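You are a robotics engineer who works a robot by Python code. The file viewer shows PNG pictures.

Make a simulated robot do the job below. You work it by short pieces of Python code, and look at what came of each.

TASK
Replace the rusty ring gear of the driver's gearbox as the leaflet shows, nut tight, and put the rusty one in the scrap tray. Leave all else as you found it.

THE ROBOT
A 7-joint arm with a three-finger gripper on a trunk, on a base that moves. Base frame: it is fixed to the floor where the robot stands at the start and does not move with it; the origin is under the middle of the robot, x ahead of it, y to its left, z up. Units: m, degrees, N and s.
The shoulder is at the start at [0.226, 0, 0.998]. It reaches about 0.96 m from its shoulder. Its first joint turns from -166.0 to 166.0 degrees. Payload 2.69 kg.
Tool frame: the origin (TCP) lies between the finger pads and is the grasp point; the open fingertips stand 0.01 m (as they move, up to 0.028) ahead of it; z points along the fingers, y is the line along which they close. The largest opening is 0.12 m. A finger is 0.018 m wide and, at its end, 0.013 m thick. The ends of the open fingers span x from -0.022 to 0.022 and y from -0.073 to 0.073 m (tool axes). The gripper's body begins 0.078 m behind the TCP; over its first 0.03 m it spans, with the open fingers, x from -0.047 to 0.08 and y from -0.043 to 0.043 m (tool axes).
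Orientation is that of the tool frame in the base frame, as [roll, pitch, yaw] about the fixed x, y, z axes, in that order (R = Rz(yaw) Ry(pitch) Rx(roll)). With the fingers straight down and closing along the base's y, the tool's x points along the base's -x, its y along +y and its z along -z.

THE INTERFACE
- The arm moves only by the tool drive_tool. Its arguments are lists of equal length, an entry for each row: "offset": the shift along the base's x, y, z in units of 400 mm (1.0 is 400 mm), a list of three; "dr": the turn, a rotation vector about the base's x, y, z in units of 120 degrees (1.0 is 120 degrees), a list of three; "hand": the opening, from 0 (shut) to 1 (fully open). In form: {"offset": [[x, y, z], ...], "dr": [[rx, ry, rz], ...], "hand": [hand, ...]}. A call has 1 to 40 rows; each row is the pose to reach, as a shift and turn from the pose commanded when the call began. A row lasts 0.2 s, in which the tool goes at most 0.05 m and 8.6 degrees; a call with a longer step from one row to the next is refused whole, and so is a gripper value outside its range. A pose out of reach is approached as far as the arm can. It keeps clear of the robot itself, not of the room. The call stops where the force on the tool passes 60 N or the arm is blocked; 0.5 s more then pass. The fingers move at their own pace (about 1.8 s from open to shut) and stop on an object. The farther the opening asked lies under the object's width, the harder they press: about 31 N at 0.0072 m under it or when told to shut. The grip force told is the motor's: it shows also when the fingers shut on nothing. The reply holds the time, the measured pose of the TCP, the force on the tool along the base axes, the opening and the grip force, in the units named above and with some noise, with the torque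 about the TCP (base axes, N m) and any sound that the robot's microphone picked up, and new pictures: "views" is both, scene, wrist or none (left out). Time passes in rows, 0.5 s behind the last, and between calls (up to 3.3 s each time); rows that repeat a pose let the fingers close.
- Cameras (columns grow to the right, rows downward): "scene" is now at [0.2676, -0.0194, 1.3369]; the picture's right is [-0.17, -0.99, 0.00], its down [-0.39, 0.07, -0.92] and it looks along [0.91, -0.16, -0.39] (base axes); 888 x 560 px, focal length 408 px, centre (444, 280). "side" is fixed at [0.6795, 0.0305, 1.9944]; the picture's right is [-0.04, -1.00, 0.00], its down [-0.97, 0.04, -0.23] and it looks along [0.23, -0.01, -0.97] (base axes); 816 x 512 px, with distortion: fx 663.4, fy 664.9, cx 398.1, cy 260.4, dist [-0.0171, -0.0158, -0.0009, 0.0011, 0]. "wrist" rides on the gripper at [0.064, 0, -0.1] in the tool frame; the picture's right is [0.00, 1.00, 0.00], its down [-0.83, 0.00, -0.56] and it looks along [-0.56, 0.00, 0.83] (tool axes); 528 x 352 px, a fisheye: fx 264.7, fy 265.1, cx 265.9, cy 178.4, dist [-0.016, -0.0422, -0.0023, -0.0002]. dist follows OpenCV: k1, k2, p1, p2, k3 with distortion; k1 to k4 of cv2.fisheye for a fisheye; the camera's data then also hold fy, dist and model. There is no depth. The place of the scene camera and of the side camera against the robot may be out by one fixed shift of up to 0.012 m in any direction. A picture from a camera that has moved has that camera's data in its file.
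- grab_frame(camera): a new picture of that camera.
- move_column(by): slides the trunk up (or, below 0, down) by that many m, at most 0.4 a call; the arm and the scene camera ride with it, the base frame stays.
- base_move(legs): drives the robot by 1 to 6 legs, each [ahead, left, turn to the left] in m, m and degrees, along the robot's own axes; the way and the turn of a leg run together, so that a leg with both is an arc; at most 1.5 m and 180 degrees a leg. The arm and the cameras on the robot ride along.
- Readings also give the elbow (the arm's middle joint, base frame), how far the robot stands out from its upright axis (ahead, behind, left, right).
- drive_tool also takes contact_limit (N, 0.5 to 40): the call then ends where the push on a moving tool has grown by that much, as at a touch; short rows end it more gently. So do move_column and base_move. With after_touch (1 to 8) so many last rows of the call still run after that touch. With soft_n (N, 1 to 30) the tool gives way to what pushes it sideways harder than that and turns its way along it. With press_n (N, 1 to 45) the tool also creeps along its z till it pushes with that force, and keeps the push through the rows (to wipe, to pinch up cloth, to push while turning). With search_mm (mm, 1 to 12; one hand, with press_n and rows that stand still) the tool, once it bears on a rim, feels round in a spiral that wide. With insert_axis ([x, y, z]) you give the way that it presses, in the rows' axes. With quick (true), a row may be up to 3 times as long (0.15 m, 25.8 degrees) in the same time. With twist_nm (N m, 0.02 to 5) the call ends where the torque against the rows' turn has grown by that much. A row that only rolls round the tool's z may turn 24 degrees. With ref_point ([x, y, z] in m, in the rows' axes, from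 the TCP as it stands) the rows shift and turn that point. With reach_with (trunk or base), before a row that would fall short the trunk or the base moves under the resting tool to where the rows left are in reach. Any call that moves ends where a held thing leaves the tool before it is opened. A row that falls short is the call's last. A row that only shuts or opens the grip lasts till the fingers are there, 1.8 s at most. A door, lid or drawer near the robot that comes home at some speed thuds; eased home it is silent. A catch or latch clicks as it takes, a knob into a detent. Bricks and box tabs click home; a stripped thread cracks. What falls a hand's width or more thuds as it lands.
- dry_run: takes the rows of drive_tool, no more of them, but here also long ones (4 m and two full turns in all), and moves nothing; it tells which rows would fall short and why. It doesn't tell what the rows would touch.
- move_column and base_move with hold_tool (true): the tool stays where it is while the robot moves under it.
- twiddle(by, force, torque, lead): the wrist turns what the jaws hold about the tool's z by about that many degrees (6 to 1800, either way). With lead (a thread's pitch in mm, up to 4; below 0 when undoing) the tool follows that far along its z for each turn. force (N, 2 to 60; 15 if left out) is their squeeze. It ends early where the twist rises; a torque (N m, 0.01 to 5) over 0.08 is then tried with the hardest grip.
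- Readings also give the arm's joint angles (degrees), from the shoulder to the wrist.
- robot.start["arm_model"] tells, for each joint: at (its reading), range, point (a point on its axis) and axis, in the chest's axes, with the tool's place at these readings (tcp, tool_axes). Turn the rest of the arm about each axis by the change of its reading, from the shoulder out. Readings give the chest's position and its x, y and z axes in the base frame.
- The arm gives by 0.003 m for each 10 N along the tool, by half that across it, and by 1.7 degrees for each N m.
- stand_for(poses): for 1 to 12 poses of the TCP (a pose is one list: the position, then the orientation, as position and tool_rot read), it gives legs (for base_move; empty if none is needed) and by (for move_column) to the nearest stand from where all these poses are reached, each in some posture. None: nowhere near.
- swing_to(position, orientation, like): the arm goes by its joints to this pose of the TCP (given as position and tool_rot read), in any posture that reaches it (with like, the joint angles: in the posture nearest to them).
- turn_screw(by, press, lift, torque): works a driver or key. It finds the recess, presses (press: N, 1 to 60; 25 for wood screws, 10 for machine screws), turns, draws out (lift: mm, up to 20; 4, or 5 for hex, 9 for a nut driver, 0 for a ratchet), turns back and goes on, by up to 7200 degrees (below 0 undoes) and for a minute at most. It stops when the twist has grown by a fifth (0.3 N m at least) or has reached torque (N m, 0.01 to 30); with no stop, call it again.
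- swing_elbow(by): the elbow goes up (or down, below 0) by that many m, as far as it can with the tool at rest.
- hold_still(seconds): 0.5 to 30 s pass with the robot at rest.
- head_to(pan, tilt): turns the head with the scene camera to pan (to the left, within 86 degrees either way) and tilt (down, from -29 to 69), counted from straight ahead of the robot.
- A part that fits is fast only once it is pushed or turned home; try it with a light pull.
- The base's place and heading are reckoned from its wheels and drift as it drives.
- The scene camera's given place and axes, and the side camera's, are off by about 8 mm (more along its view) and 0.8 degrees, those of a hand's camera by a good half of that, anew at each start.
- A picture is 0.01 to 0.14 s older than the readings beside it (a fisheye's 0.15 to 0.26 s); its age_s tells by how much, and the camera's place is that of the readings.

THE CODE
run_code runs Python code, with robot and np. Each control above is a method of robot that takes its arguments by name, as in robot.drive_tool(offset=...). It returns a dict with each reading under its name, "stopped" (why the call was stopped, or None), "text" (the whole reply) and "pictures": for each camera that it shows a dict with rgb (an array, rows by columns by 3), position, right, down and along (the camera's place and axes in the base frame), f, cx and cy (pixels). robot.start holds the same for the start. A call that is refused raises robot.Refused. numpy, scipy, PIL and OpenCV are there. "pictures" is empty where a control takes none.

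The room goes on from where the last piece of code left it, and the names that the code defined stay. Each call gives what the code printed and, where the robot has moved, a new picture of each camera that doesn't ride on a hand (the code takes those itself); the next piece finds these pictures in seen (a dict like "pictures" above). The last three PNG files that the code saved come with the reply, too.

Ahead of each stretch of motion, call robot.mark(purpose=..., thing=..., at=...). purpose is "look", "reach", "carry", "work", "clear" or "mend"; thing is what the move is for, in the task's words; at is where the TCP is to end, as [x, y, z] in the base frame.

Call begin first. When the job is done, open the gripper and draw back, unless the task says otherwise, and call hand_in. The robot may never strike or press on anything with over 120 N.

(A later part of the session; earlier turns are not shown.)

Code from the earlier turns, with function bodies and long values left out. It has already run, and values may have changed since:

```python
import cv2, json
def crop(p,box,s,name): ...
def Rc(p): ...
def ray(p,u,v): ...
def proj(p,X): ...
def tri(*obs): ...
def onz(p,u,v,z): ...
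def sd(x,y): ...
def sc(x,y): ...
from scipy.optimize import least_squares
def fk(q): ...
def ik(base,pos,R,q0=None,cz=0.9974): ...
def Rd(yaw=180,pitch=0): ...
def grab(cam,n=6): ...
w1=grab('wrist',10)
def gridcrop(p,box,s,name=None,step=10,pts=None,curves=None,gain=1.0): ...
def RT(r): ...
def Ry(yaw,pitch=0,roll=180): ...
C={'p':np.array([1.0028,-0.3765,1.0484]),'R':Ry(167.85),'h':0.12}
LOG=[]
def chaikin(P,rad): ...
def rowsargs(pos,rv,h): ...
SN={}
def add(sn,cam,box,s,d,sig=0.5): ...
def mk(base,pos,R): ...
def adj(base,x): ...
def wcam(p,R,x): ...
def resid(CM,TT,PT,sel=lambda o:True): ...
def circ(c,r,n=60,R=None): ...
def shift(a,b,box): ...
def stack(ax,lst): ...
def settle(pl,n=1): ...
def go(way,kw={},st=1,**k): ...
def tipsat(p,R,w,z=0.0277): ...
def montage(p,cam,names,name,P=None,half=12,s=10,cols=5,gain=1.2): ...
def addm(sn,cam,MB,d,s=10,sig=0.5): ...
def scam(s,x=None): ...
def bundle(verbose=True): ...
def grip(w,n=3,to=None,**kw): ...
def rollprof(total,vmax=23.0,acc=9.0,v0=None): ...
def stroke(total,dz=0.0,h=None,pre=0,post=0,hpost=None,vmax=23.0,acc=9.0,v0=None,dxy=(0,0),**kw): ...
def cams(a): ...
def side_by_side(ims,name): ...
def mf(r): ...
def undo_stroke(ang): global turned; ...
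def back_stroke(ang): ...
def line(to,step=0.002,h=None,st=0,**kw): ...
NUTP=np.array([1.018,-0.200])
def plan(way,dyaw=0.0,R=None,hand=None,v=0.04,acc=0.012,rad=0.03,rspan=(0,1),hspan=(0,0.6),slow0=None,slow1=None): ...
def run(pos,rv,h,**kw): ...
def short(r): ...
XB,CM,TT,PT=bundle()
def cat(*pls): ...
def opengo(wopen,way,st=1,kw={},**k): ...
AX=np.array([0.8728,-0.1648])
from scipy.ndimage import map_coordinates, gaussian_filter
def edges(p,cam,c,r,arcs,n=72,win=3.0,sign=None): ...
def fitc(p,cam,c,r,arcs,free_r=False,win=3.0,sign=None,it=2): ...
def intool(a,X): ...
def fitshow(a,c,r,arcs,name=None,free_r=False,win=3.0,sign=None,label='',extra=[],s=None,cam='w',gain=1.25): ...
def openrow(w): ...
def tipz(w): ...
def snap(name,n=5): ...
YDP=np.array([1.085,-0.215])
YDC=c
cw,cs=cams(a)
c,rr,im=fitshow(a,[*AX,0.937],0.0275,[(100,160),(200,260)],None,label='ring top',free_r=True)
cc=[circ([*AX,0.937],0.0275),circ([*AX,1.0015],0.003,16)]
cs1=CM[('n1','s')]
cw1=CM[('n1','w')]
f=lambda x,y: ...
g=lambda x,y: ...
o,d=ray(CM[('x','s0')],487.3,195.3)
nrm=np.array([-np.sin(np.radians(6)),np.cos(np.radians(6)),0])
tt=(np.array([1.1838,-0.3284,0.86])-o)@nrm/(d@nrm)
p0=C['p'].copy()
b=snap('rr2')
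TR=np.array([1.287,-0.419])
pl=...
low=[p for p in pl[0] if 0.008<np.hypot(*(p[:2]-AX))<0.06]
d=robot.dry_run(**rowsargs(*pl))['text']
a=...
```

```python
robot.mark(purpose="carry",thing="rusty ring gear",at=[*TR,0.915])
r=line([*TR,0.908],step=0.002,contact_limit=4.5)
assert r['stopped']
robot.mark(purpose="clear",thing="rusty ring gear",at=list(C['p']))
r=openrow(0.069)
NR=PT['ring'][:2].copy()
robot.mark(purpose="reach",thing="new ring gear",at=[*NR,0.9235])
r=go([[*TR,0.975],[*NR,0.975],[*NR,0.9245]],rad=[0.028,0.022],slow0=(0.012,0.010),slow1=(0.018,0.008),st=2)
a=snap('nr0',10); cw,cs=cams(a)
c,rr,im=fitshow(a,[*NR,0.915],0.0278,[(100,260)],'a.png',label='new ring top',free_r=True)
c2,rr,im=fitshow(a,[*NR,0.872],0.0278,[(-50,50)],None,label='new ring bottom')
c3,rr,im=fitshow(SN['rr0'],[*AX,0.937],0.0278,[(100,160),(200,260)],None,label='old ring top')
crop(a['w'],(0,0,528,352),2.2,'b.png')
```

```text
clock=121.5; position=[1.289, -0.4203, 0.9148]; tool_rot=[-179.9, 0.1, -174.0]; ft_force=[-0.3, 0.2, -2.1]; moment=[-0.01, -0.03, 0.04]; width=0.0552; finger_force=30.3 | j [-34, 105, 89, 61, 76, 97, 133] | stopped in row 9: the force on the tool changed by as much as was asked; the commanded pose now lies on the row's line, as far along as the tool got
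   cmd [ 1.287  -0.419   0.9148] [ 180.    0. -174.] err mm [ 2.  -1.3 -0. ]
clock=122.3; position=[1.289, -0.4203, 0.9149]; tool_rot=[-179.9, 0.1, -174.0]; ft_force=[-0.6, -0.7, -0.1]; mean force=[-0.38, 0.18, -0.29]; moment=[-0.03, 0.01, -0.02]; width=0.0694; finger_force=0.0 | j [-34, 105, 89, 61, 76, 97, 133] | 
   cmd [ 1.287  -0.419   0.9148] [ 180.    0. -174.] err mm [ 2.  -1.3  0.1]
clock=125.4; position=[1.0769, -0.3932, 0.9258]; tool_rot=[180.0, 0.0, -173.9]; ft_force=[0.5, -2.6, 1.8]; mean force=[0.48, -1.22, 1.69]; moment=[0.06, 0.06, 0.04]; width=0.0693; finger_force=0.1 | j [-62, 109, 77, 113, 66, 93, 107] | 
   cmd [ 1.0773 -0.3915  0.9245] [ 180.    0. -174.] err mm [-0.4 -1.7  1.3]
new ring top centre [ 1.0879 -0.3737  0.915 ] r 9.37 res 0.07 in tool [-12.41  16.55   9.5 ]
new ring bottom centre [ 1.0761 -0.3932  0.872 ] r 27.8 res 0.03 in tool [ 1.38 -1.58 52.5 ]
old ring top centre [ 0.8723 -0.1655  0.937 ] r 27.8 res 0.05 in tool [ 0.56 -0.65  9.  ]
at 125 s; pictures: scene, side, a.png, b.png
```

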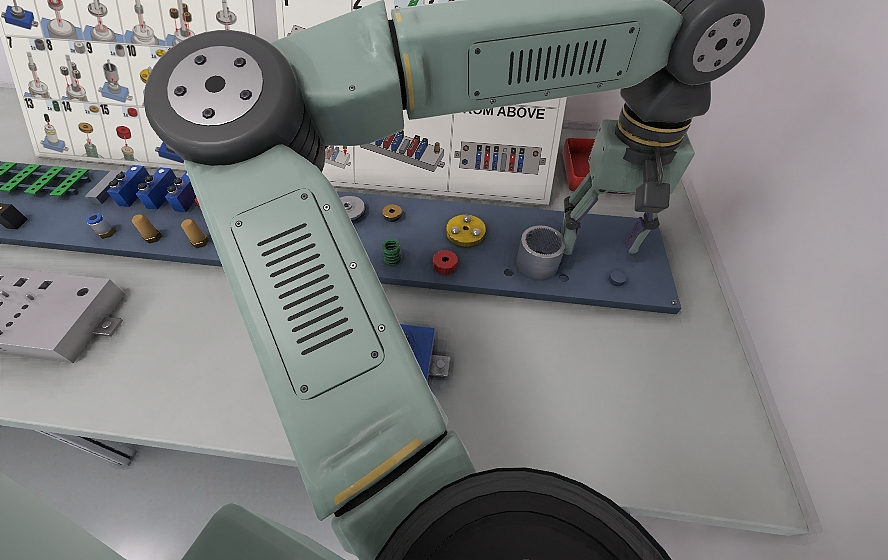

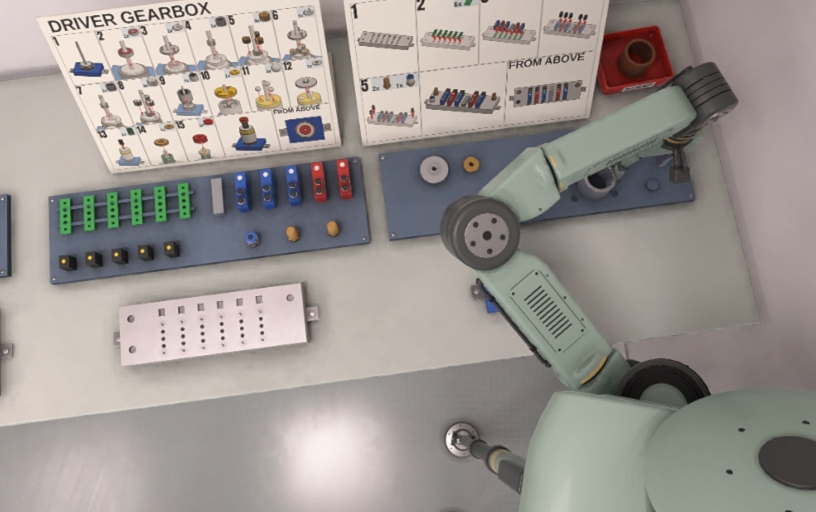

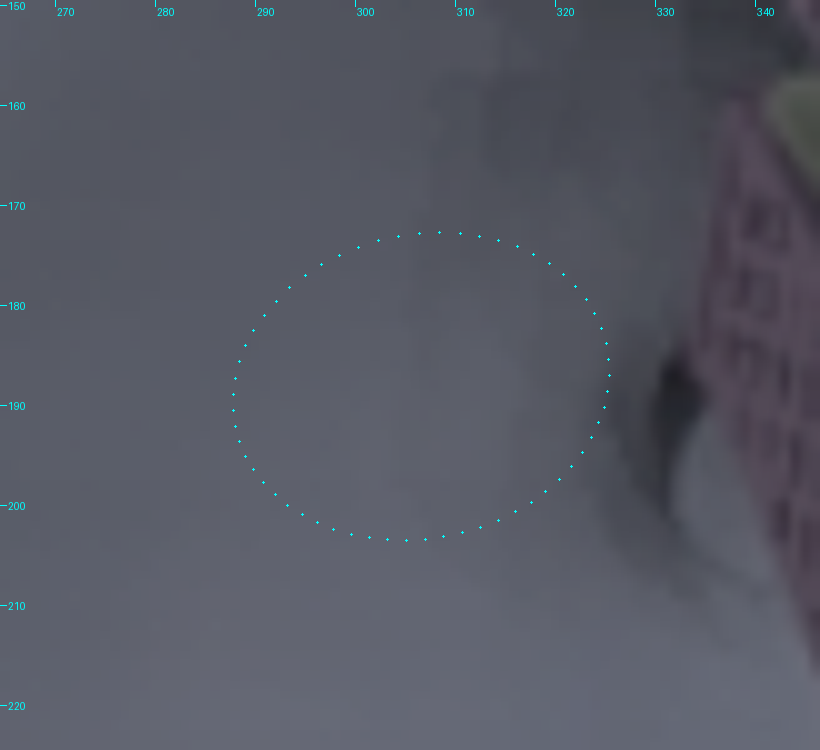

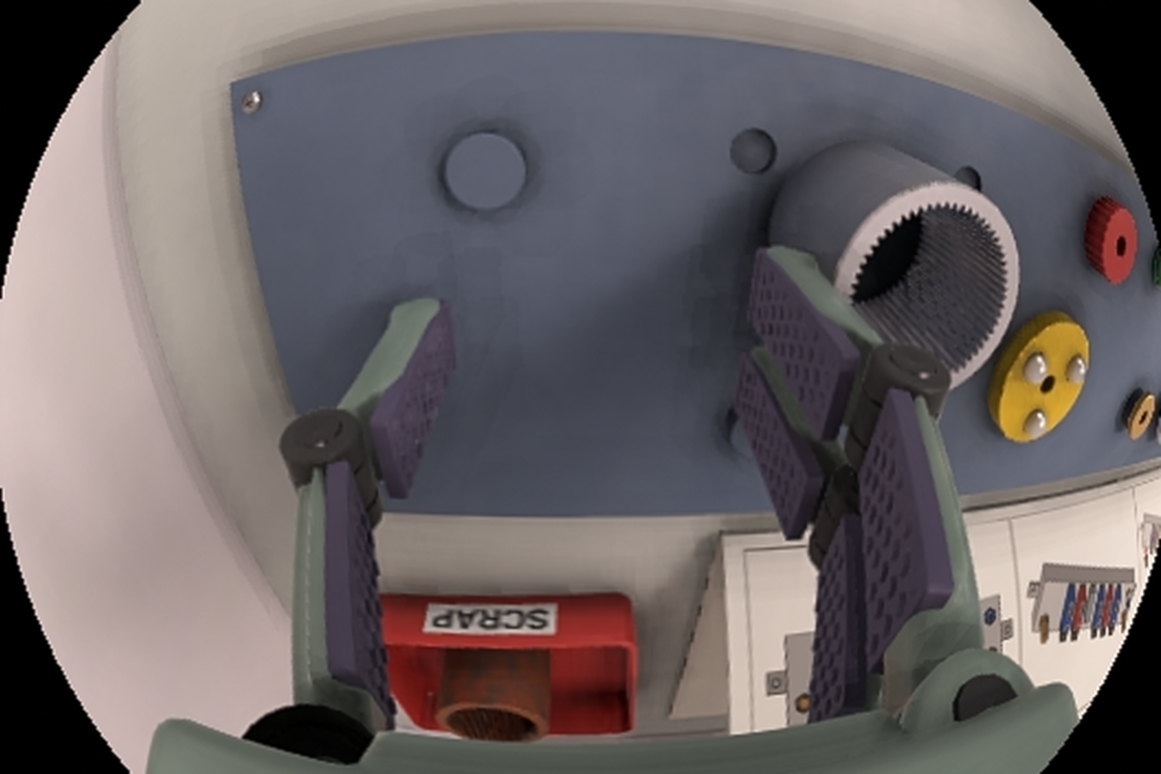

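```python
print(LOG[-1][1]['text'])
sv=dict(C); C['p']=LOG[-2][0]['p'].copy()
pl=plan([[*TR,0.975],[*NR,0.975],[*NR,0.9245]],rad=[0.028,0.022],slow0=(0.012,0.010),slow1=(0.018,0.008)); C.update(sv)
print(pl[0], pl[2])
a=SN['nr0']
gridcrop(a['w'],(320,45,480,215),7,'a.png',gain=1.3)
gridcrop(a['s'],(490,190,670,305),7,'b.png',gain=1.3)
gridcrop(grab('side',8),(540,100,720,230),7,'c.png',gain=1.2)
```

```text
clock: 125.4
position: [1.0769, -0.3932, 0.9258]
tool_rot: [180.0, 0.0, -173.9]
ft_force: [0.5, -2.6, 1.8]
mean force: [0.48, -1.22, 1.69]
moment: [0.06, 0.06, 0.04]
width: 0.0693
finger_force: 0.1
joint angles: [-62.1, 109.8, 77.3, 113.4, 66.8, 93.2, 107.7]
elbow: [0.8999, -0.074, 1.1281]
joints allow a turn about the tool's z of: [70.0, -280.0]
trunk travel left (down, up): [-0.575, 0.038]
robot x, y, heading: [0.44, -0.2667, -11.9]
stands out: [0.701, 0.306, 0.354, 0.306]
chest position: [0.5631, -0.2924, 0.9983]
chest axes: [[0.9777, -0.2101, 0.0], [0.2101, 0.9777, 0.0001], [0.0, -0.0001, 1.0]]
head pan, tilt: [24.9, 52.1]
[[ 1.287  -0.419   0.9213]
 [ 1.287  -0.419   0.9324]
 [ 1.2865 -0.4189  0.9535]
 [ 1.2652 -0.4161  0.9746]
 [ 1.226  -0.411   0.975 ]
 [ 1.1867 -0.4058  0.975 ]
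 [ 1.1474 -0.4007  0.975 ]
 [ 1.1084 -0.3956  0.975 ]
 [ 1.0804 -0.3919  0.9664]
 [ 1.0773 -0.3915  0.9475]
 [ 1.0773 -0.3915  0.9383]
 [ 1.0773 -0.3915  0.9304]
 [ 1.0773 -0.3915  0.9245]] [0.069 0.069 0.069 0.069 0.069 0.069 0.069 0.069 0.069 0.069 0.069 0.069
 0.069]
at 125 s; pictures: a.png, b.png, c.png
```

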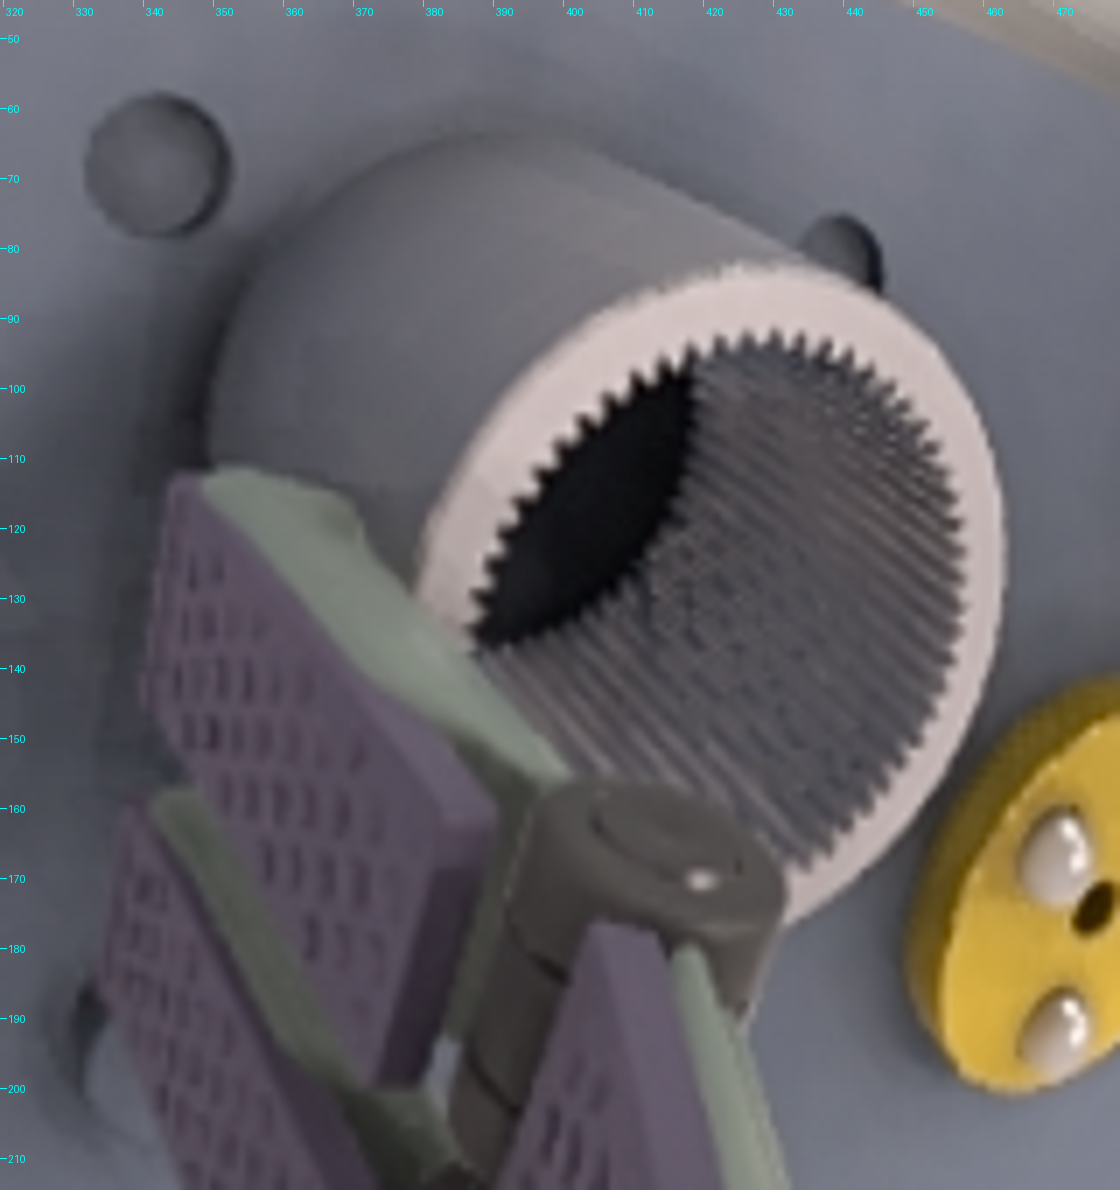

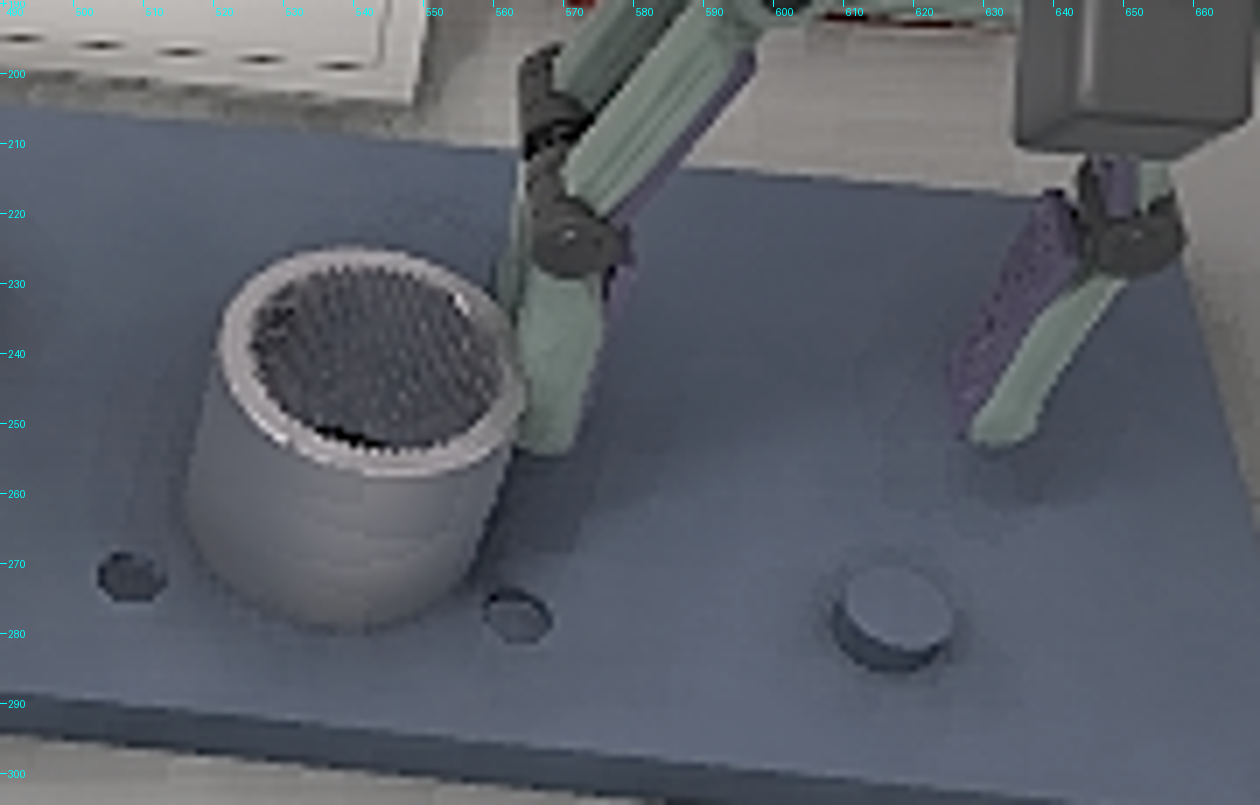

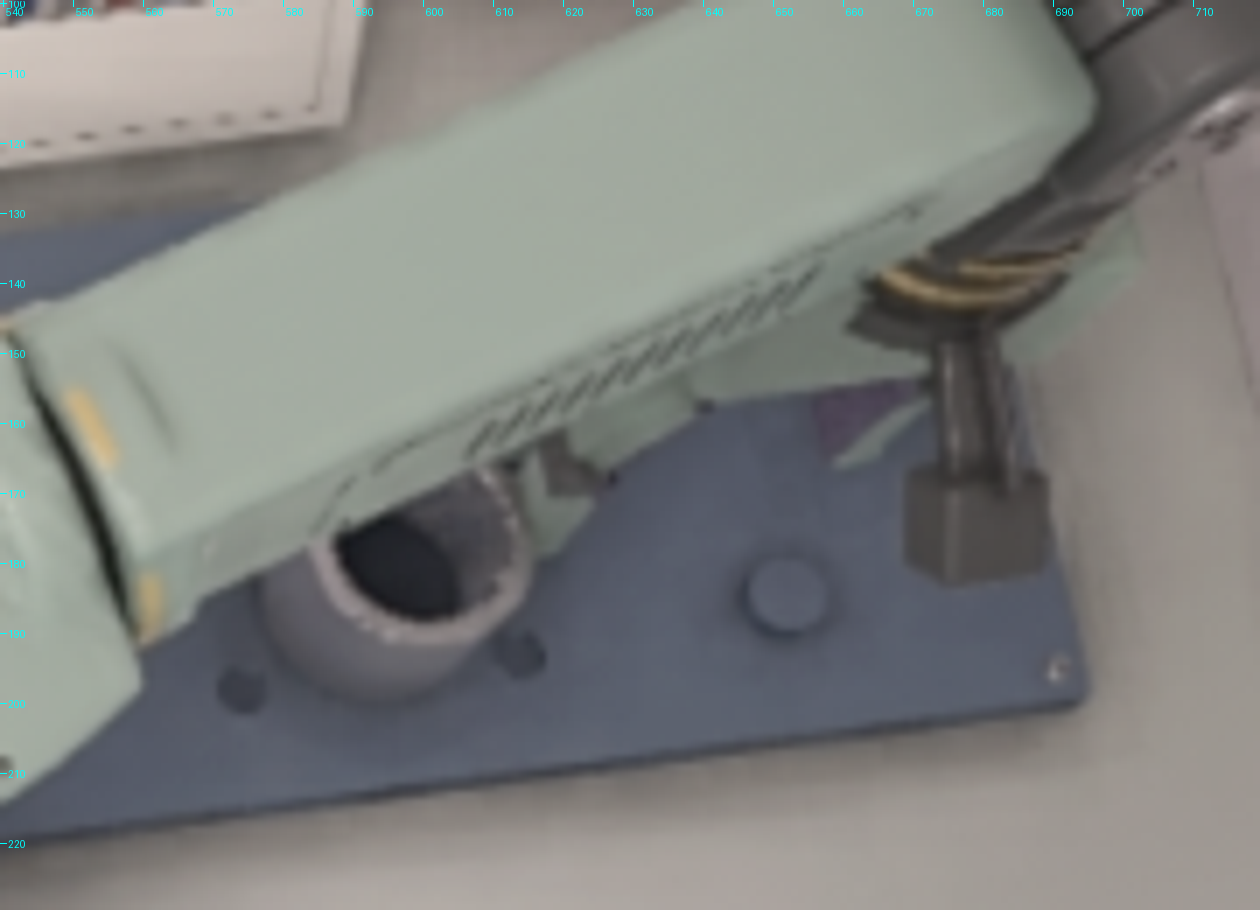

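```python
cw,cs=cams(a)
g0=onz(cs,490+372/7-.5,190+362/7-.5,0.915); print(g0)
c,rr,im1=fitshow(a,g0,0.0278,[(70,290)],None,label='scene',cam='s',win=2,s=7)
c2,rr,im2=fitshow(a,c,0.0278,[(60,100),(130,330)],None,label='wrist',win=4,s=5)
side_by_side([im1,im2],'a.png')
print('others:')
for nm,cc_,r_ in [('disc',[*YDC[:2],0.881],0.0278),('nut',[*NUTP,0.884],0.016),('washer',[1.0914,-0.1025,0.8837],0.0139)]:
    for k in ('rr0','nr0'): fitshow(SN[k],cc_,r_,[(80,280)],None,label=nm+' '+k,cam='s',win=2)
```

```text
[ 1.0495 -0.3196  0.915 ]
scene centre [ 1.0507 -0.32    0.915 ] r 27.8 res 0.23 in tool [18.96 73.92  9.5 ]
wrist centre [ 1.051 -0.319  0.915] r 27.8 res 0.09 in tool [18.59 74.89  9.5 ]
others:
disc rr0 centre [ 1.0836 -0.2148  0.881 ] r 27.8 res 0.2 in tool [-204.43  -71.8    65.  ]
disc nr0 centre [ 1.0837 -0.2149  0.881 ] r 27.8 res 0.21 in tool [-24.8  174.91  43.5 ]
nut rr0 centre [ 1.0179 -0.1999  0.884 ] r 16.0 res 0.12 in tool [-140.64  -50.06   62.  ]
nut nr0 centre [ 1.0181 -0.1998  0.884 ] r 16.0 res 0.25 in tool [ 38.86 196.8   40.5 ]
washer rr0 centre [ 1.0911 -0.1067  0.8837] r 13.9 res 0.88 in tool [-223.15   34.97   62.3 ]
washer nr0 centre [ 1.0903 -0.1036  0.8837] r 13.9 res 0.2 in tool [-43.03 284.93  40.8 ]
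at 125 s; pictures: a.png
```

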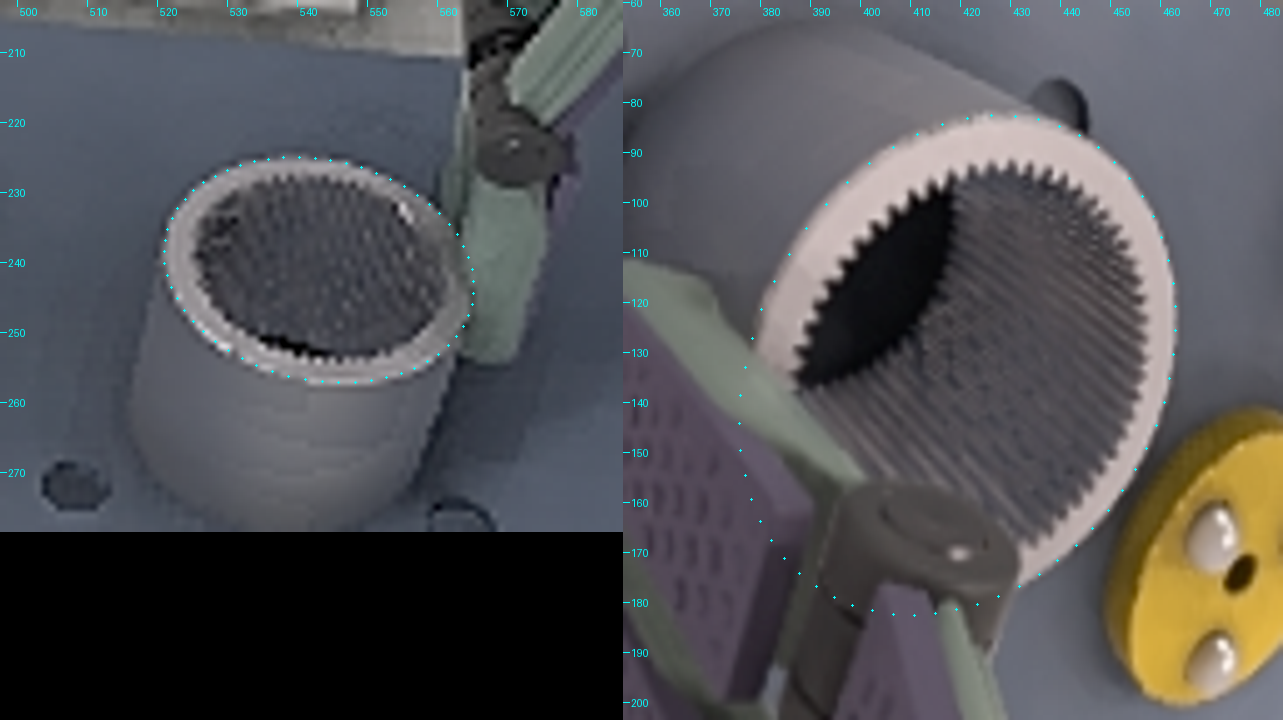

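```python
NR=np.array([1.0510,-0.3195])
robot.mark(purpose="mend",thing="new ring gear",at=[*NR,0.952])
p0=C['p'].copy()
r=go([[p0[0],p0[1]-0.003,0.935],[p0[0],p0[1]-0.003,0.972],[*NR,0.972],[*NR,0.953]],rad=[0.005,0.018,0.016],v=0.022,acc=0.007,st=2)
a=snap('nr1',6)
c,rr,im=fitshow(a,[*NR,0.915],0.0278,[(80,280)],None,label='new ring top',free_r=True)
crop(a['w'],(0,0,528,352),2.2,'b.png'); im.save('a.png')
```

```text
clock=127.7; position=[1.0506, -0.3206, 0.9528]; tool_rot=[-179.9, 0.1, -174.0]; ft_force=[0.0, 0.2, 0.2]; mean force=[0.1, -0.13, 0.02]; moment=[0.01, -0.02, 0.02]; width=0.0696; finger_force=0.1 | j [-74, 108, 70, 117, 64, 97, 114] | 
   cmd [ 1.051  -0.3195  0.953 ] [ 180.    0. -174.] err mm [-0.4 -1.1 -0.2]
new ring top centre [ 1.051  -0.3193  0.915 ] r 28.11 res 0.1 in tool [ 0.01  0.21 38.  ]
at 128 s; pictures: scene, side, b.png, a.png
```

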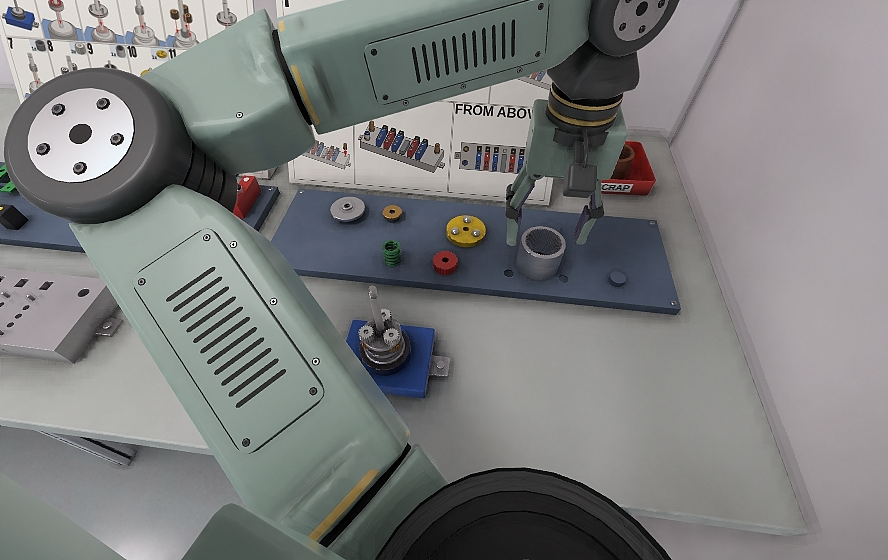

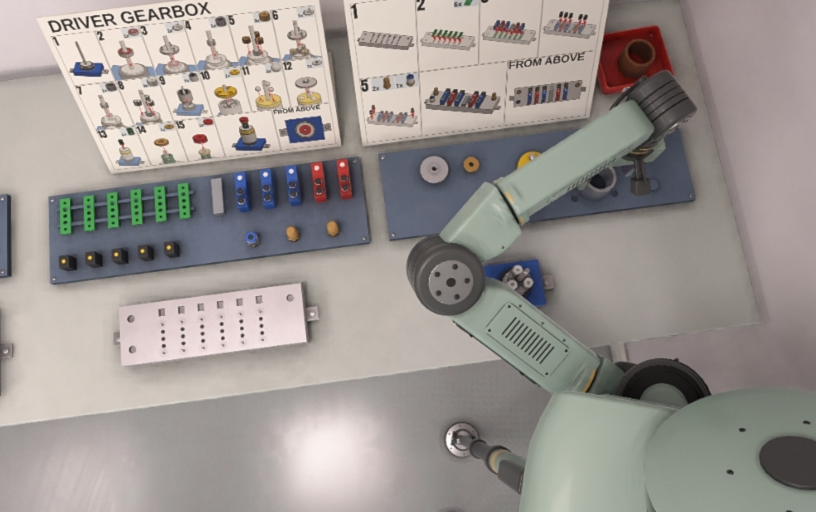

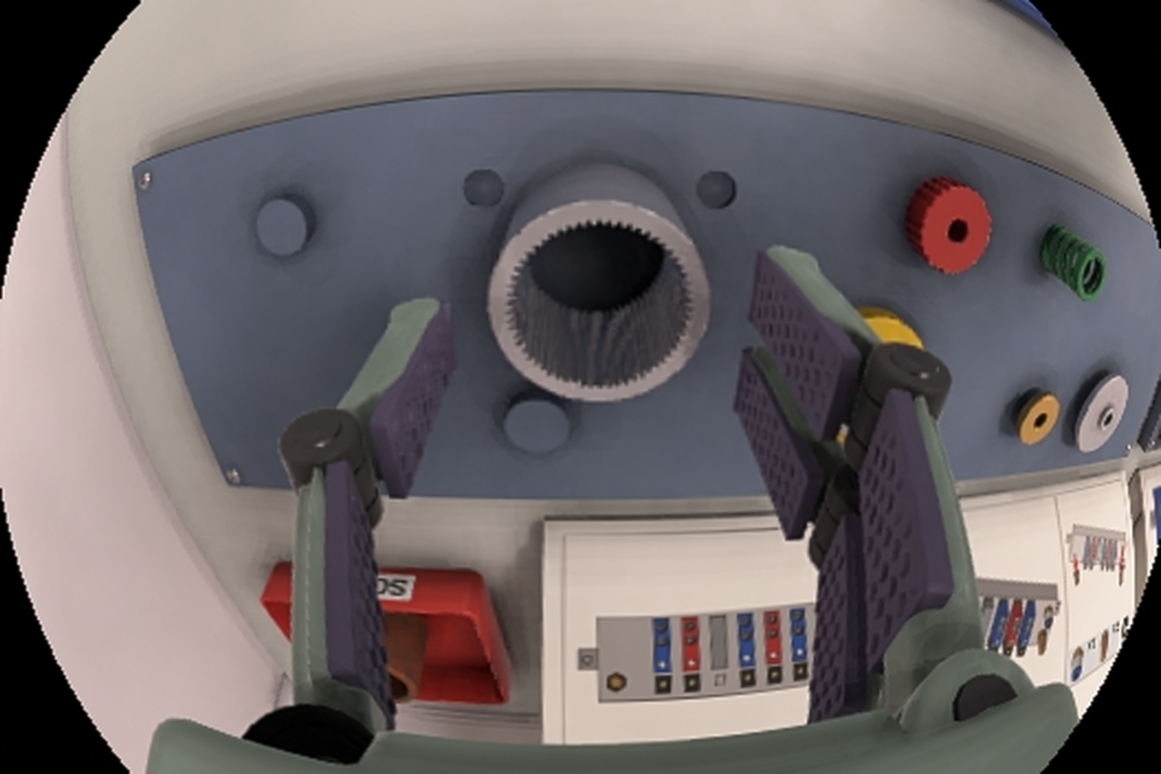

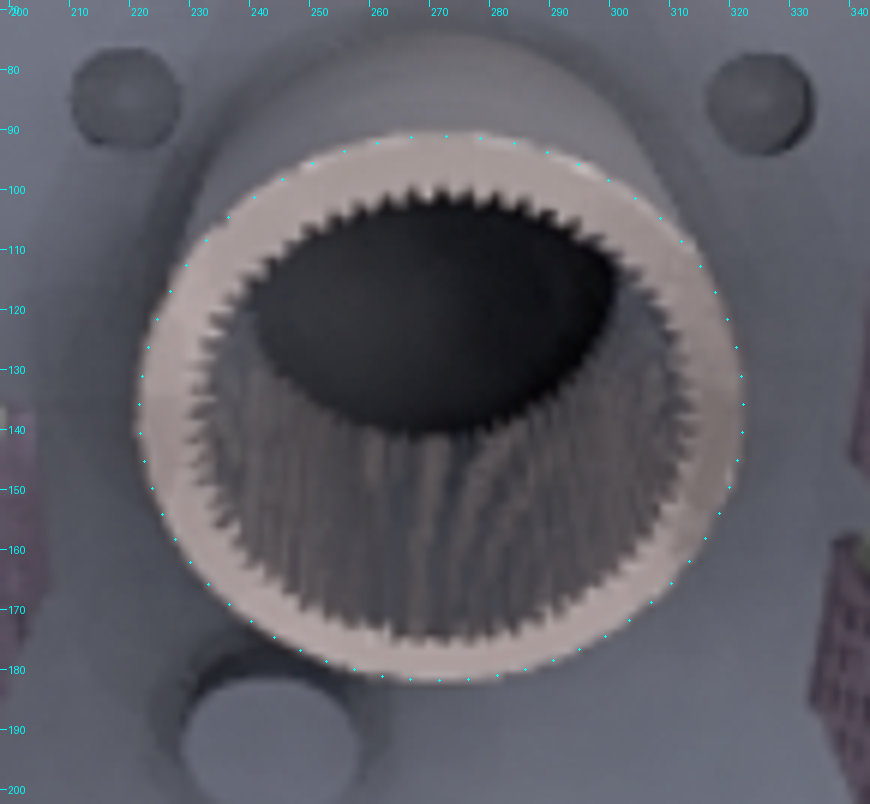

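```python
robot.mark(purpose="reach",thing="new ring gear",at=[*NR,0.924])
r=go([[*NR,0.924]],v=0.009,acc=0.005,st=0)
r=grip(0.048,n=3)
a=snap('nr2',10)
def ringfit(a,zt,label,arcs=[(112,160),(200,248)],r=0.0278):
    return fitshow(a,a['p']-[0,0,zt],r,arcs,None,label=label,s=6,gain=1.5)
c1,_,im1=ringfit(SN['rr1'],0.0085,'old held'); c1b,_,_=ringfit(SN['rr2'],0.0085,'old lifted'); c2,_,im2=ringfit(a,0.0085,'new held')
side_by_side([im1,im2],'a.png')
def teeth(a,c,r=0.0217,rngs=[(-65,65)],show=False):
    cw=cams(a)[0]; g=cv2.cvtColor(a['w']['rgb'],cv2.COLOR_RGB2LAB).astype(float); out=[]
    t=np.concatenate([np.arange(x,y,0.25) for x,y in rngs]); th=np.radians(t+186)
    v=0
    for dr in (-0.0003,0,0.0003):
        uv=proj(cw,np.array(c)+(r+dr)*np.stack([np.cos(th),np.sin(th),0*th],1)); v=v+np.stack([map_coordinates(g[:,:,k],[uv[:,1],uv[:,0]],order=3) for k in range(3)],1)/3
    v=v-gaussian_filter(v,(24,0)); return t,v
import scipy.signal
for nm,sn,c in [('old',SN['rr1'],c1),('old lifted',SN['rr2'],c1b),('new',a,c2)]:
    for rg in [[(-60,60)],[(60,160)],[(200,300)]]:
        t,v=teeth(sn,c,rngs=rg); w=np.hanning(len(t)); Ns=np.arange(44,66,0.25)
        F=np.array([[np.sum(w*v[:,k]*np.exp(-1j*n*np.radians(t))) for n in Ns] for k in range(2)])/w.sum()
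        j=np.argmax(np.abs(F[0])); j54=np.argmin(np.abs(Ns-54))
        print(nm,rg,'N',Ns[j],'amp',np.abs(F[:,j54]).round(1),'phase(deg of ring) L,a:',(-np.degrees(np.angle(F[:,j54]))/54).round(2))
```

```text
clock=129.1; position=[1.0511, -0.3197, 0.9233]; tool_rot=[-179.9, 0.1, -174.0]; ft_force=[1.0, 0.2, -0.2]; moment=[0.02, -0.02, 0.02]; width=0.0696; finger_force=0.2 | j [-74, 106, 73, 119, 67, 95, 113] | 
   cmd [ 1.051  -0.3195  0.924 ] [ 180.    0. -174.] err mm [ 0.1 -0.2 -0.7]
clock=130.5; position=[1.0511, -0.3195, 0.9233]; tool_rot=[-179.9, 0.1, -174.0]; ft_force=[0.2, 0.0, 1.8]; mean force=[0.4, 0.2, 0.23]; moment=[-0.05, -0.04, 0.01]; width=0.0544; finger_force=27.3 | j [-74, 106, 73, 119, 67, 95, 113] | 
   cmd [ 1.051  -0.3195  0.924 ] [ 180.    0. -174.] err mm [ 0.1  0.  -0.7]
old held centre [ 0.8738 -0.165   0.937 ] r 27.8 res 0.05 in tool [-1.4   0.48  8.5 ]
old lifted centre [ 0.8738 -0.165   0.952 ] r 27.8 res 0.04 in tool [-1.37  0.5   8.5 ]
new held centre [ 1.0516 -0.3194  0.9155] r 27.8 res 0.1 in tool [-0.57  0.05  8.5 ]
old [(-60, 60)] N 49.25 amp [0.7 0.1] phase(deg of ring) L,a: [-3.08  1.49]
old [(60, 160)] N 58.5 amp [0.3 0.1] phase(deg of ring) L,a: [ 2.54 -2.92]
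old [(200, 300)] N 58.5 amp [0.5 0.1] phase(deg of ring) L,a: [3.18 2.56]
old lifted [(-60, 60)] N 65.75 amp [0.6 0. ] phase(deg of ring) L,a: [ 1.17 -1.05]
old lifted [(60, 160)] N 59.25 amp [0.5 0.2] phase(deg of ring) L,a: [2.38 2.29]
old lifted [(200, 300)] N 59.5 amp [0.5 0.2] phase(deg of ring) L,a: [ 3.14 -3.24]
new [(-60, 60)] N 55.5 amp [0.4 0.1] phase(deg of ring) L,a: [-3.11 -1.65]
new [(60, 160)] N 58.5 amp [1.3 0.1] phase(deg of ring) L,a: [ 2.7  -0.89]
new [(200, 300)] N 59.0 amp [0.6 0.1] phase(deg of ring) L,a: [-1.21 -1.98]
at 131 s; pictures: scene, side, a.png
```

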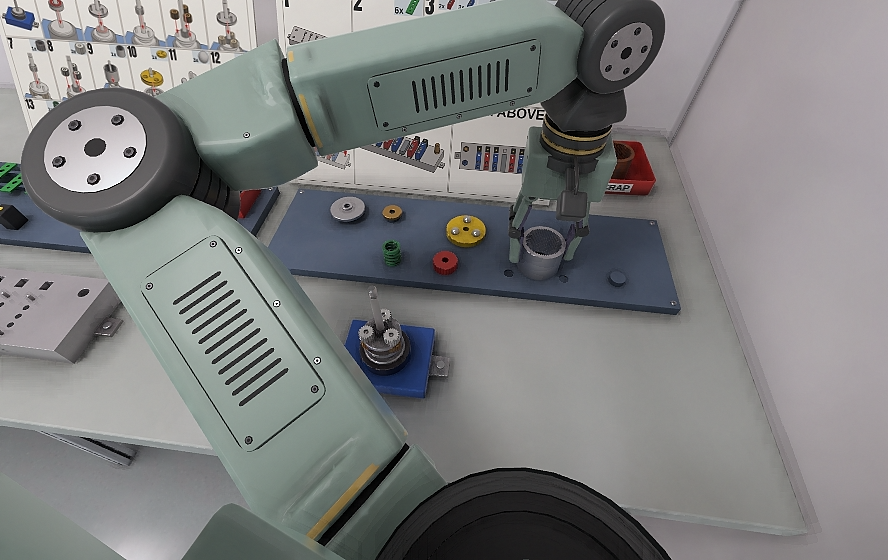

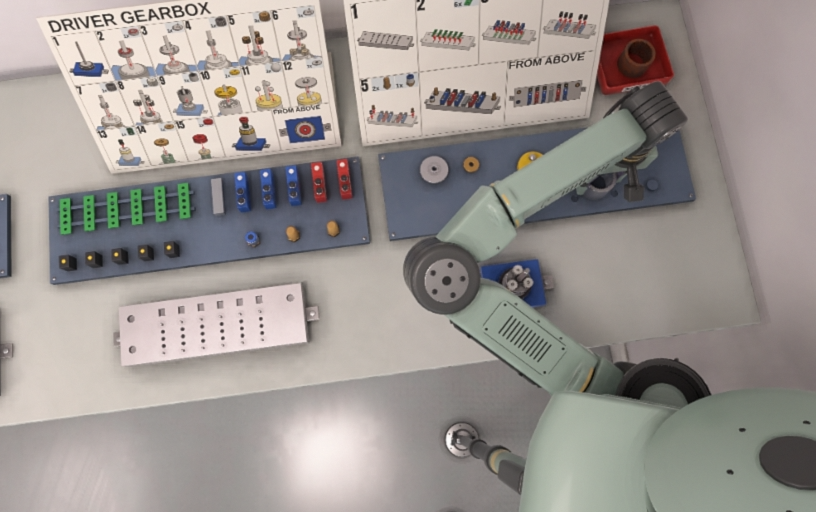

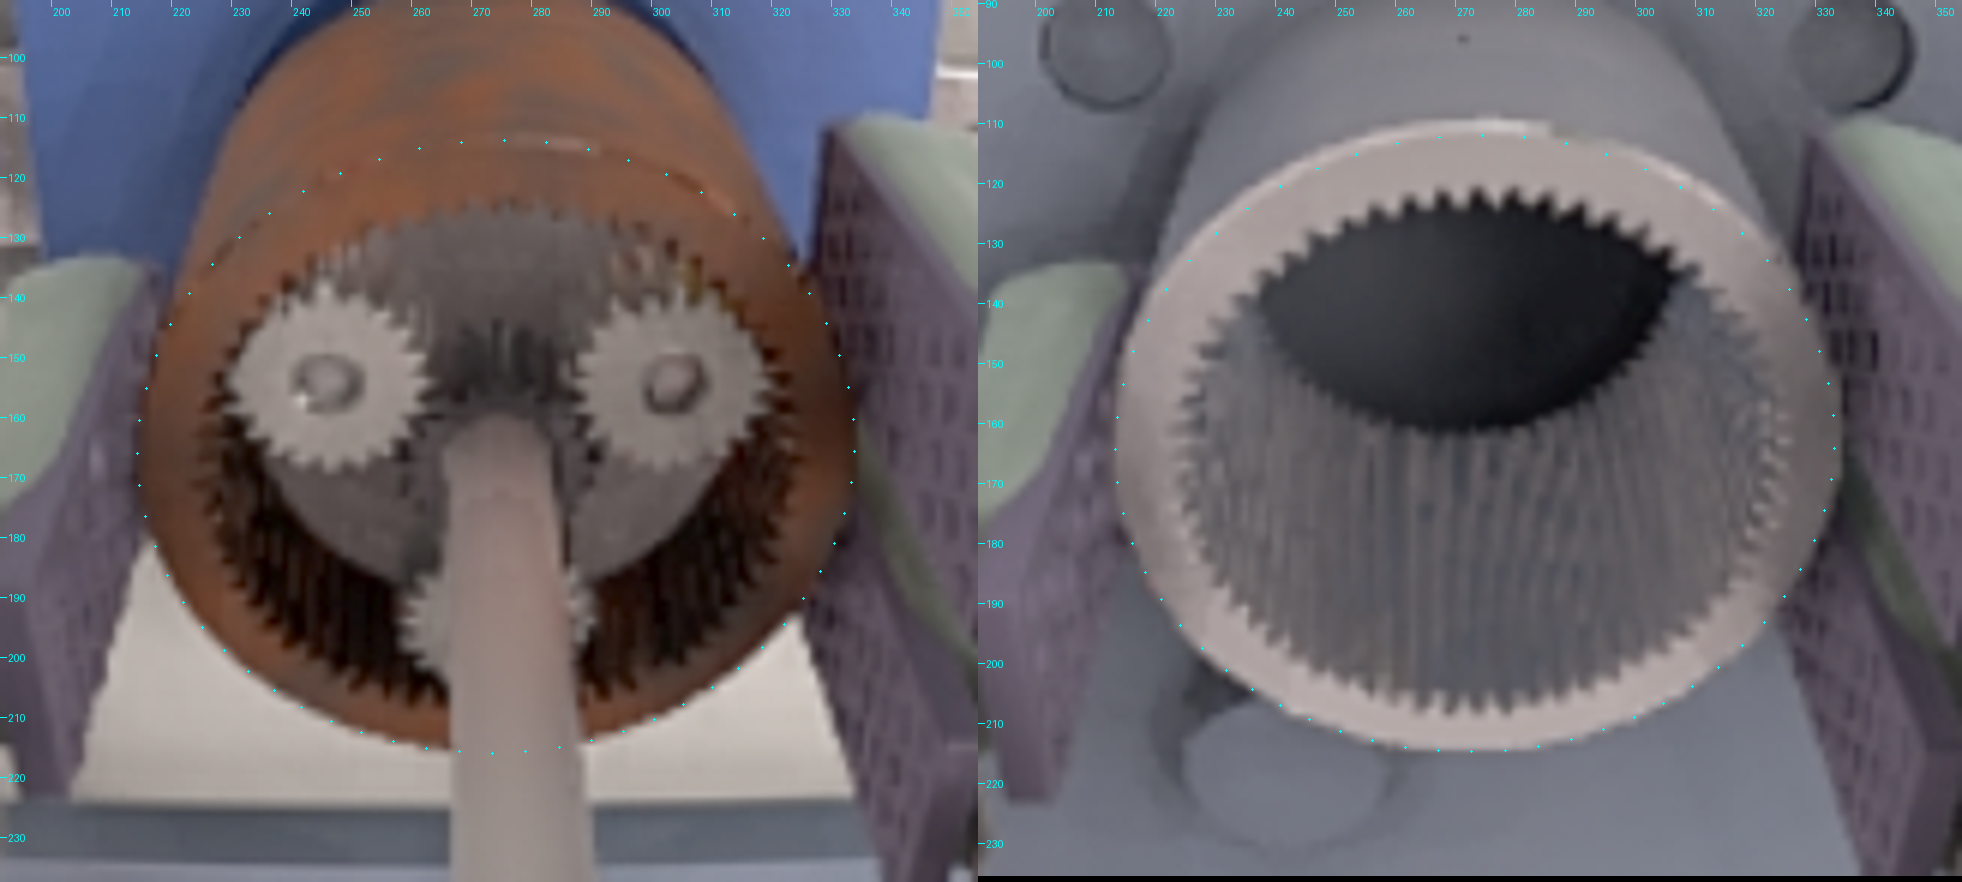

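```python
def toolcam(): return wcam(np.zeros(3),Ry(186),XB[:6])
TC=toolcam()
def polar(img,c,r,t):
    th=np.radians(t+186); uv=proj(TC,np.array(c)+r*np.stack([np.cos(th),np.sin(th),0*th],1))
    return np.stack([map_coordinates(img[:,:,k],[uv[:,1],uv[:,0]],order=1) for k in range(3)],1)
def toothfit(sn,c0,rg,Ns=(54,57,60,63)):
    img=sn['w']['rgb'].astype(float); out=[]
    t=np.arange(-180,180,0.25); m=np.zeros(len(t),bool)
    for x,y in rg: m|=((t-x)%360<=(y-x))
    for n in Ns:
        def amp(x):
            v=polar(img,[c0[0]+x[0]/1000,c0[1]+x[1]/1000,c0[2]],x[2]/1000,t); v=v[:,0]-0.3*v[:,2]; v=v-gaussian_filter(v,20,mode='wrap')
            v=v/np.sqrt(gaussian_filter(v*v,40,mode='wrap')+4)
            return np.mean(v[m]*np.exp(-1j*n*np.radians(t[m])))
        best=max(((abs(amp([dx,dy,r])),dx,dy,r) for dx in np.arange(-2,2.1,0.5) for dy in (-.5,0,.5) for r in (22.0,22.6)))
        from scipy.optimize import minimize
        s=minimize(lambda x:-abs(amp(x)),best[1:],method='Nelder-Mead',options=dict(xatol=.01,fatol=1e-4)); A=amp(s.x)
        cc=np.array([c0[0]+s.x[0]/1000,c0[1]+s.x[1]/1000,c0[2]])
        out.append((abs(A),n,(Ry(186).inv().apply(cc)*1000).round(2),round(s.x[2],2),round(-np.degrees(np.angle(A))/n,2)))
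    for o in out: print('  amp %.2f'%o[0],o[1:])
    return max(out,key=lambda o:o[0])
for nm,sn,x0,rg in [('old',SN['rr1'],-1.4,[(-30,30),(80,160),(200,280)]),('old lifted',SN['rr2'],-1.4,[(-30,30),(70,160),(200,290)]),('old tray',SN['rr3'],-1.4,[(0,359)]),('new',SN['nr2'],0,[(0,359)])]:
    print(nm); toothfit(sn,Ry(186).apply([x0/1000,0.0003,0.0085]),rg,Ns=(57,60,63) if nm=='new' else (57,60))
def fit3(sn,z0,r,arcs,x0=0):
    c=Ry(186).apply([x0,0.0003,z0])
    for win in (3,1.5):
        E=edges(sn['w'],TC,c,r,arcs,win=win)
        def f(x):
            Q=np.array([onz(TC,u,v,x[2]) for u,v in E]); return (np.hypot(Q[:,0]-x[0],Q[:,1]-x[1])-r)*1000
        s=least_squares(f,c,loss='cauchy',f_scale=0.15,x_scale=0.001); c=s.x
    return (Ry(186).inv().apply(c)*1000).round(2),round(float(np.median(abs(s.fun))),3)
print('new',fit3(SN['nr2'],0.0075,0.028,[(-45,45),(110,250)]))
print('new hover',fit3(SN['nr1'],0.038,0.028,[(0,355)]))
print('old',fit3(SN['rr1'],0.0085,0.028,[(-45,45),(110,160),(200,250)],-0.0014), fit3(SN['rr3'],0.0085,0.028,[(-45,45),(110,250)],-0.0014), fit3(SN['rr0'],0.009,0.028,[(80,160),(200,280)],0.0005))
```

```text
old
  amp 0.32 (57, array([-2.97,  0.13,  8.5 ]), np.float64(22.23), np.float64(0.76))
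  amp 0.40 (60, array([-1.44,  0.63,  8.5 ]), np.float64(23.02), np.float64(2.74))
old lifted
  amp 0.30 (57, array([-2.98,  0.13,  8.5 ]), np.float64(22.08), np.float64(0.57))
  amp 0.38 (60, array([-1.43,  0.62,  8.5 ]), np.float64(22.61), np.float64(2.74))
old tray
  amp 0.29 (57, array([0.08, 0.46, 8.5 ]), np.float64(21.69), np.float64(2.57))
  amp 0.41 (60, array([-1.43,  0.61,  8.5 ]), np.float64(22.74), np.float64(2.71))
new
  amp 0.35 (57, array([-1.84, -0.07,  8.5 ]), np.float64(22.33), np.float64(1.58))
  amp 0.57 (60, array([-0.09,  0.12,  8.5 ]), np.float64(22.67), np.float64(-2.06))
  amp 0.33 (63, array([1.25, 0.43, 8.5 ]), np.float64(23.31), np.float64(0.16))
new (array([0.75, 0.04, 7.44]), 0.089)
new hover (array([ 0.85,  0.19, 36.73]), 0.094)
old (array([-0.96,  0.48,  8.37]), 0.057) (array([-1.97,  0.34,  9.01]), 0.177) (array([ 0.11, -0.63,  9.73]), 0.072)
at 131 s; pictures: none, as the robot has not moved
```

```python
RQ=np.array([0.8742,-0.1649])
robot.mark(purpose="carry",thing="new ring gear",at=[*RQ,0.945])
r=go([[*NR,1.082],[*RQ,1.082],[*RQ,0.993]],dyaw=-1.2,rad=[0.09,0.018],v=0.03,acc=0.008,slow0=(0.006,0.008),slow1=(0.075,0.012),st=2)
a=snap('nr3',10); cw,cs=cams(a)
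tf=toothfit(a,Ry(186).apply([0,0.0003,0.0085]),[(0,160),(200,359)],Ns=(60,))
print('in hand',fit3(a,0.0075,0.028,[(-45,45),(110,160),(200,250)]))
c,rr,im=fitshow(a,[*AX,1.0015],0.003,[(0,355)],None,label='shaft top',win=4,free_r=True)
rc=a['p']+a['R'].apply([0.0006,0.0001,0.0075])
gridcrop(a['w'],(185,40,365,240),6,'a.png',gain=1.3,curves=[proj(cw,circ([*AX,1.0015],0.003,16)),proj(cw,circ(rc,0.028))],pts=proj(cw,[PT[k] for k in('bFL','bFR','cL','cR')]))
gridcrop(a['s'],(325,255,445,400),8,'b.png',gain=1.3,curves=[proj(cs,circ([*AX,1.0015],0.003,16)),proj(cs,circ(rc,0.028)),proj(cs,circ(rc-[0,0,0.044],0.028)),proj(cs,circ([*AX,0.8774],0.028))])
```

```text
clock=135.4; position=[0.8734, -0.1651, 0.9932]; tool_rot=[-179.7, -0.3, -175.1]; ft_force=[-0.5, 0.0, -4.0]; mean force=[0.01, -0.23, -3.31]; moment=[0.03, -0.06, 0.02]; width=0.0544; finger_force=27.2 | j [-118, 104, 50, 133, 50, 105, 136] | 
   cmd [ 0.8742 -0.1649  0.993 ] [ 180.     0.  -175.2] err mm [-0.8 -0.2  0.2]
  amp 0.51 (60, array([-0.28,  0.17,  8.5 ]), np.float64(22.93), np.float64(-2.03))
in hand (array([ 0.63, -0.04,  7.54]), 0.079)
shaft top centre [ 0.8728 -0.165   1.0015] r 3.01 res 0.05 in tool [ 1.45  0.03 -8.5 ]
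at 135 s; pictures: scene, side, a.png, b.png
```

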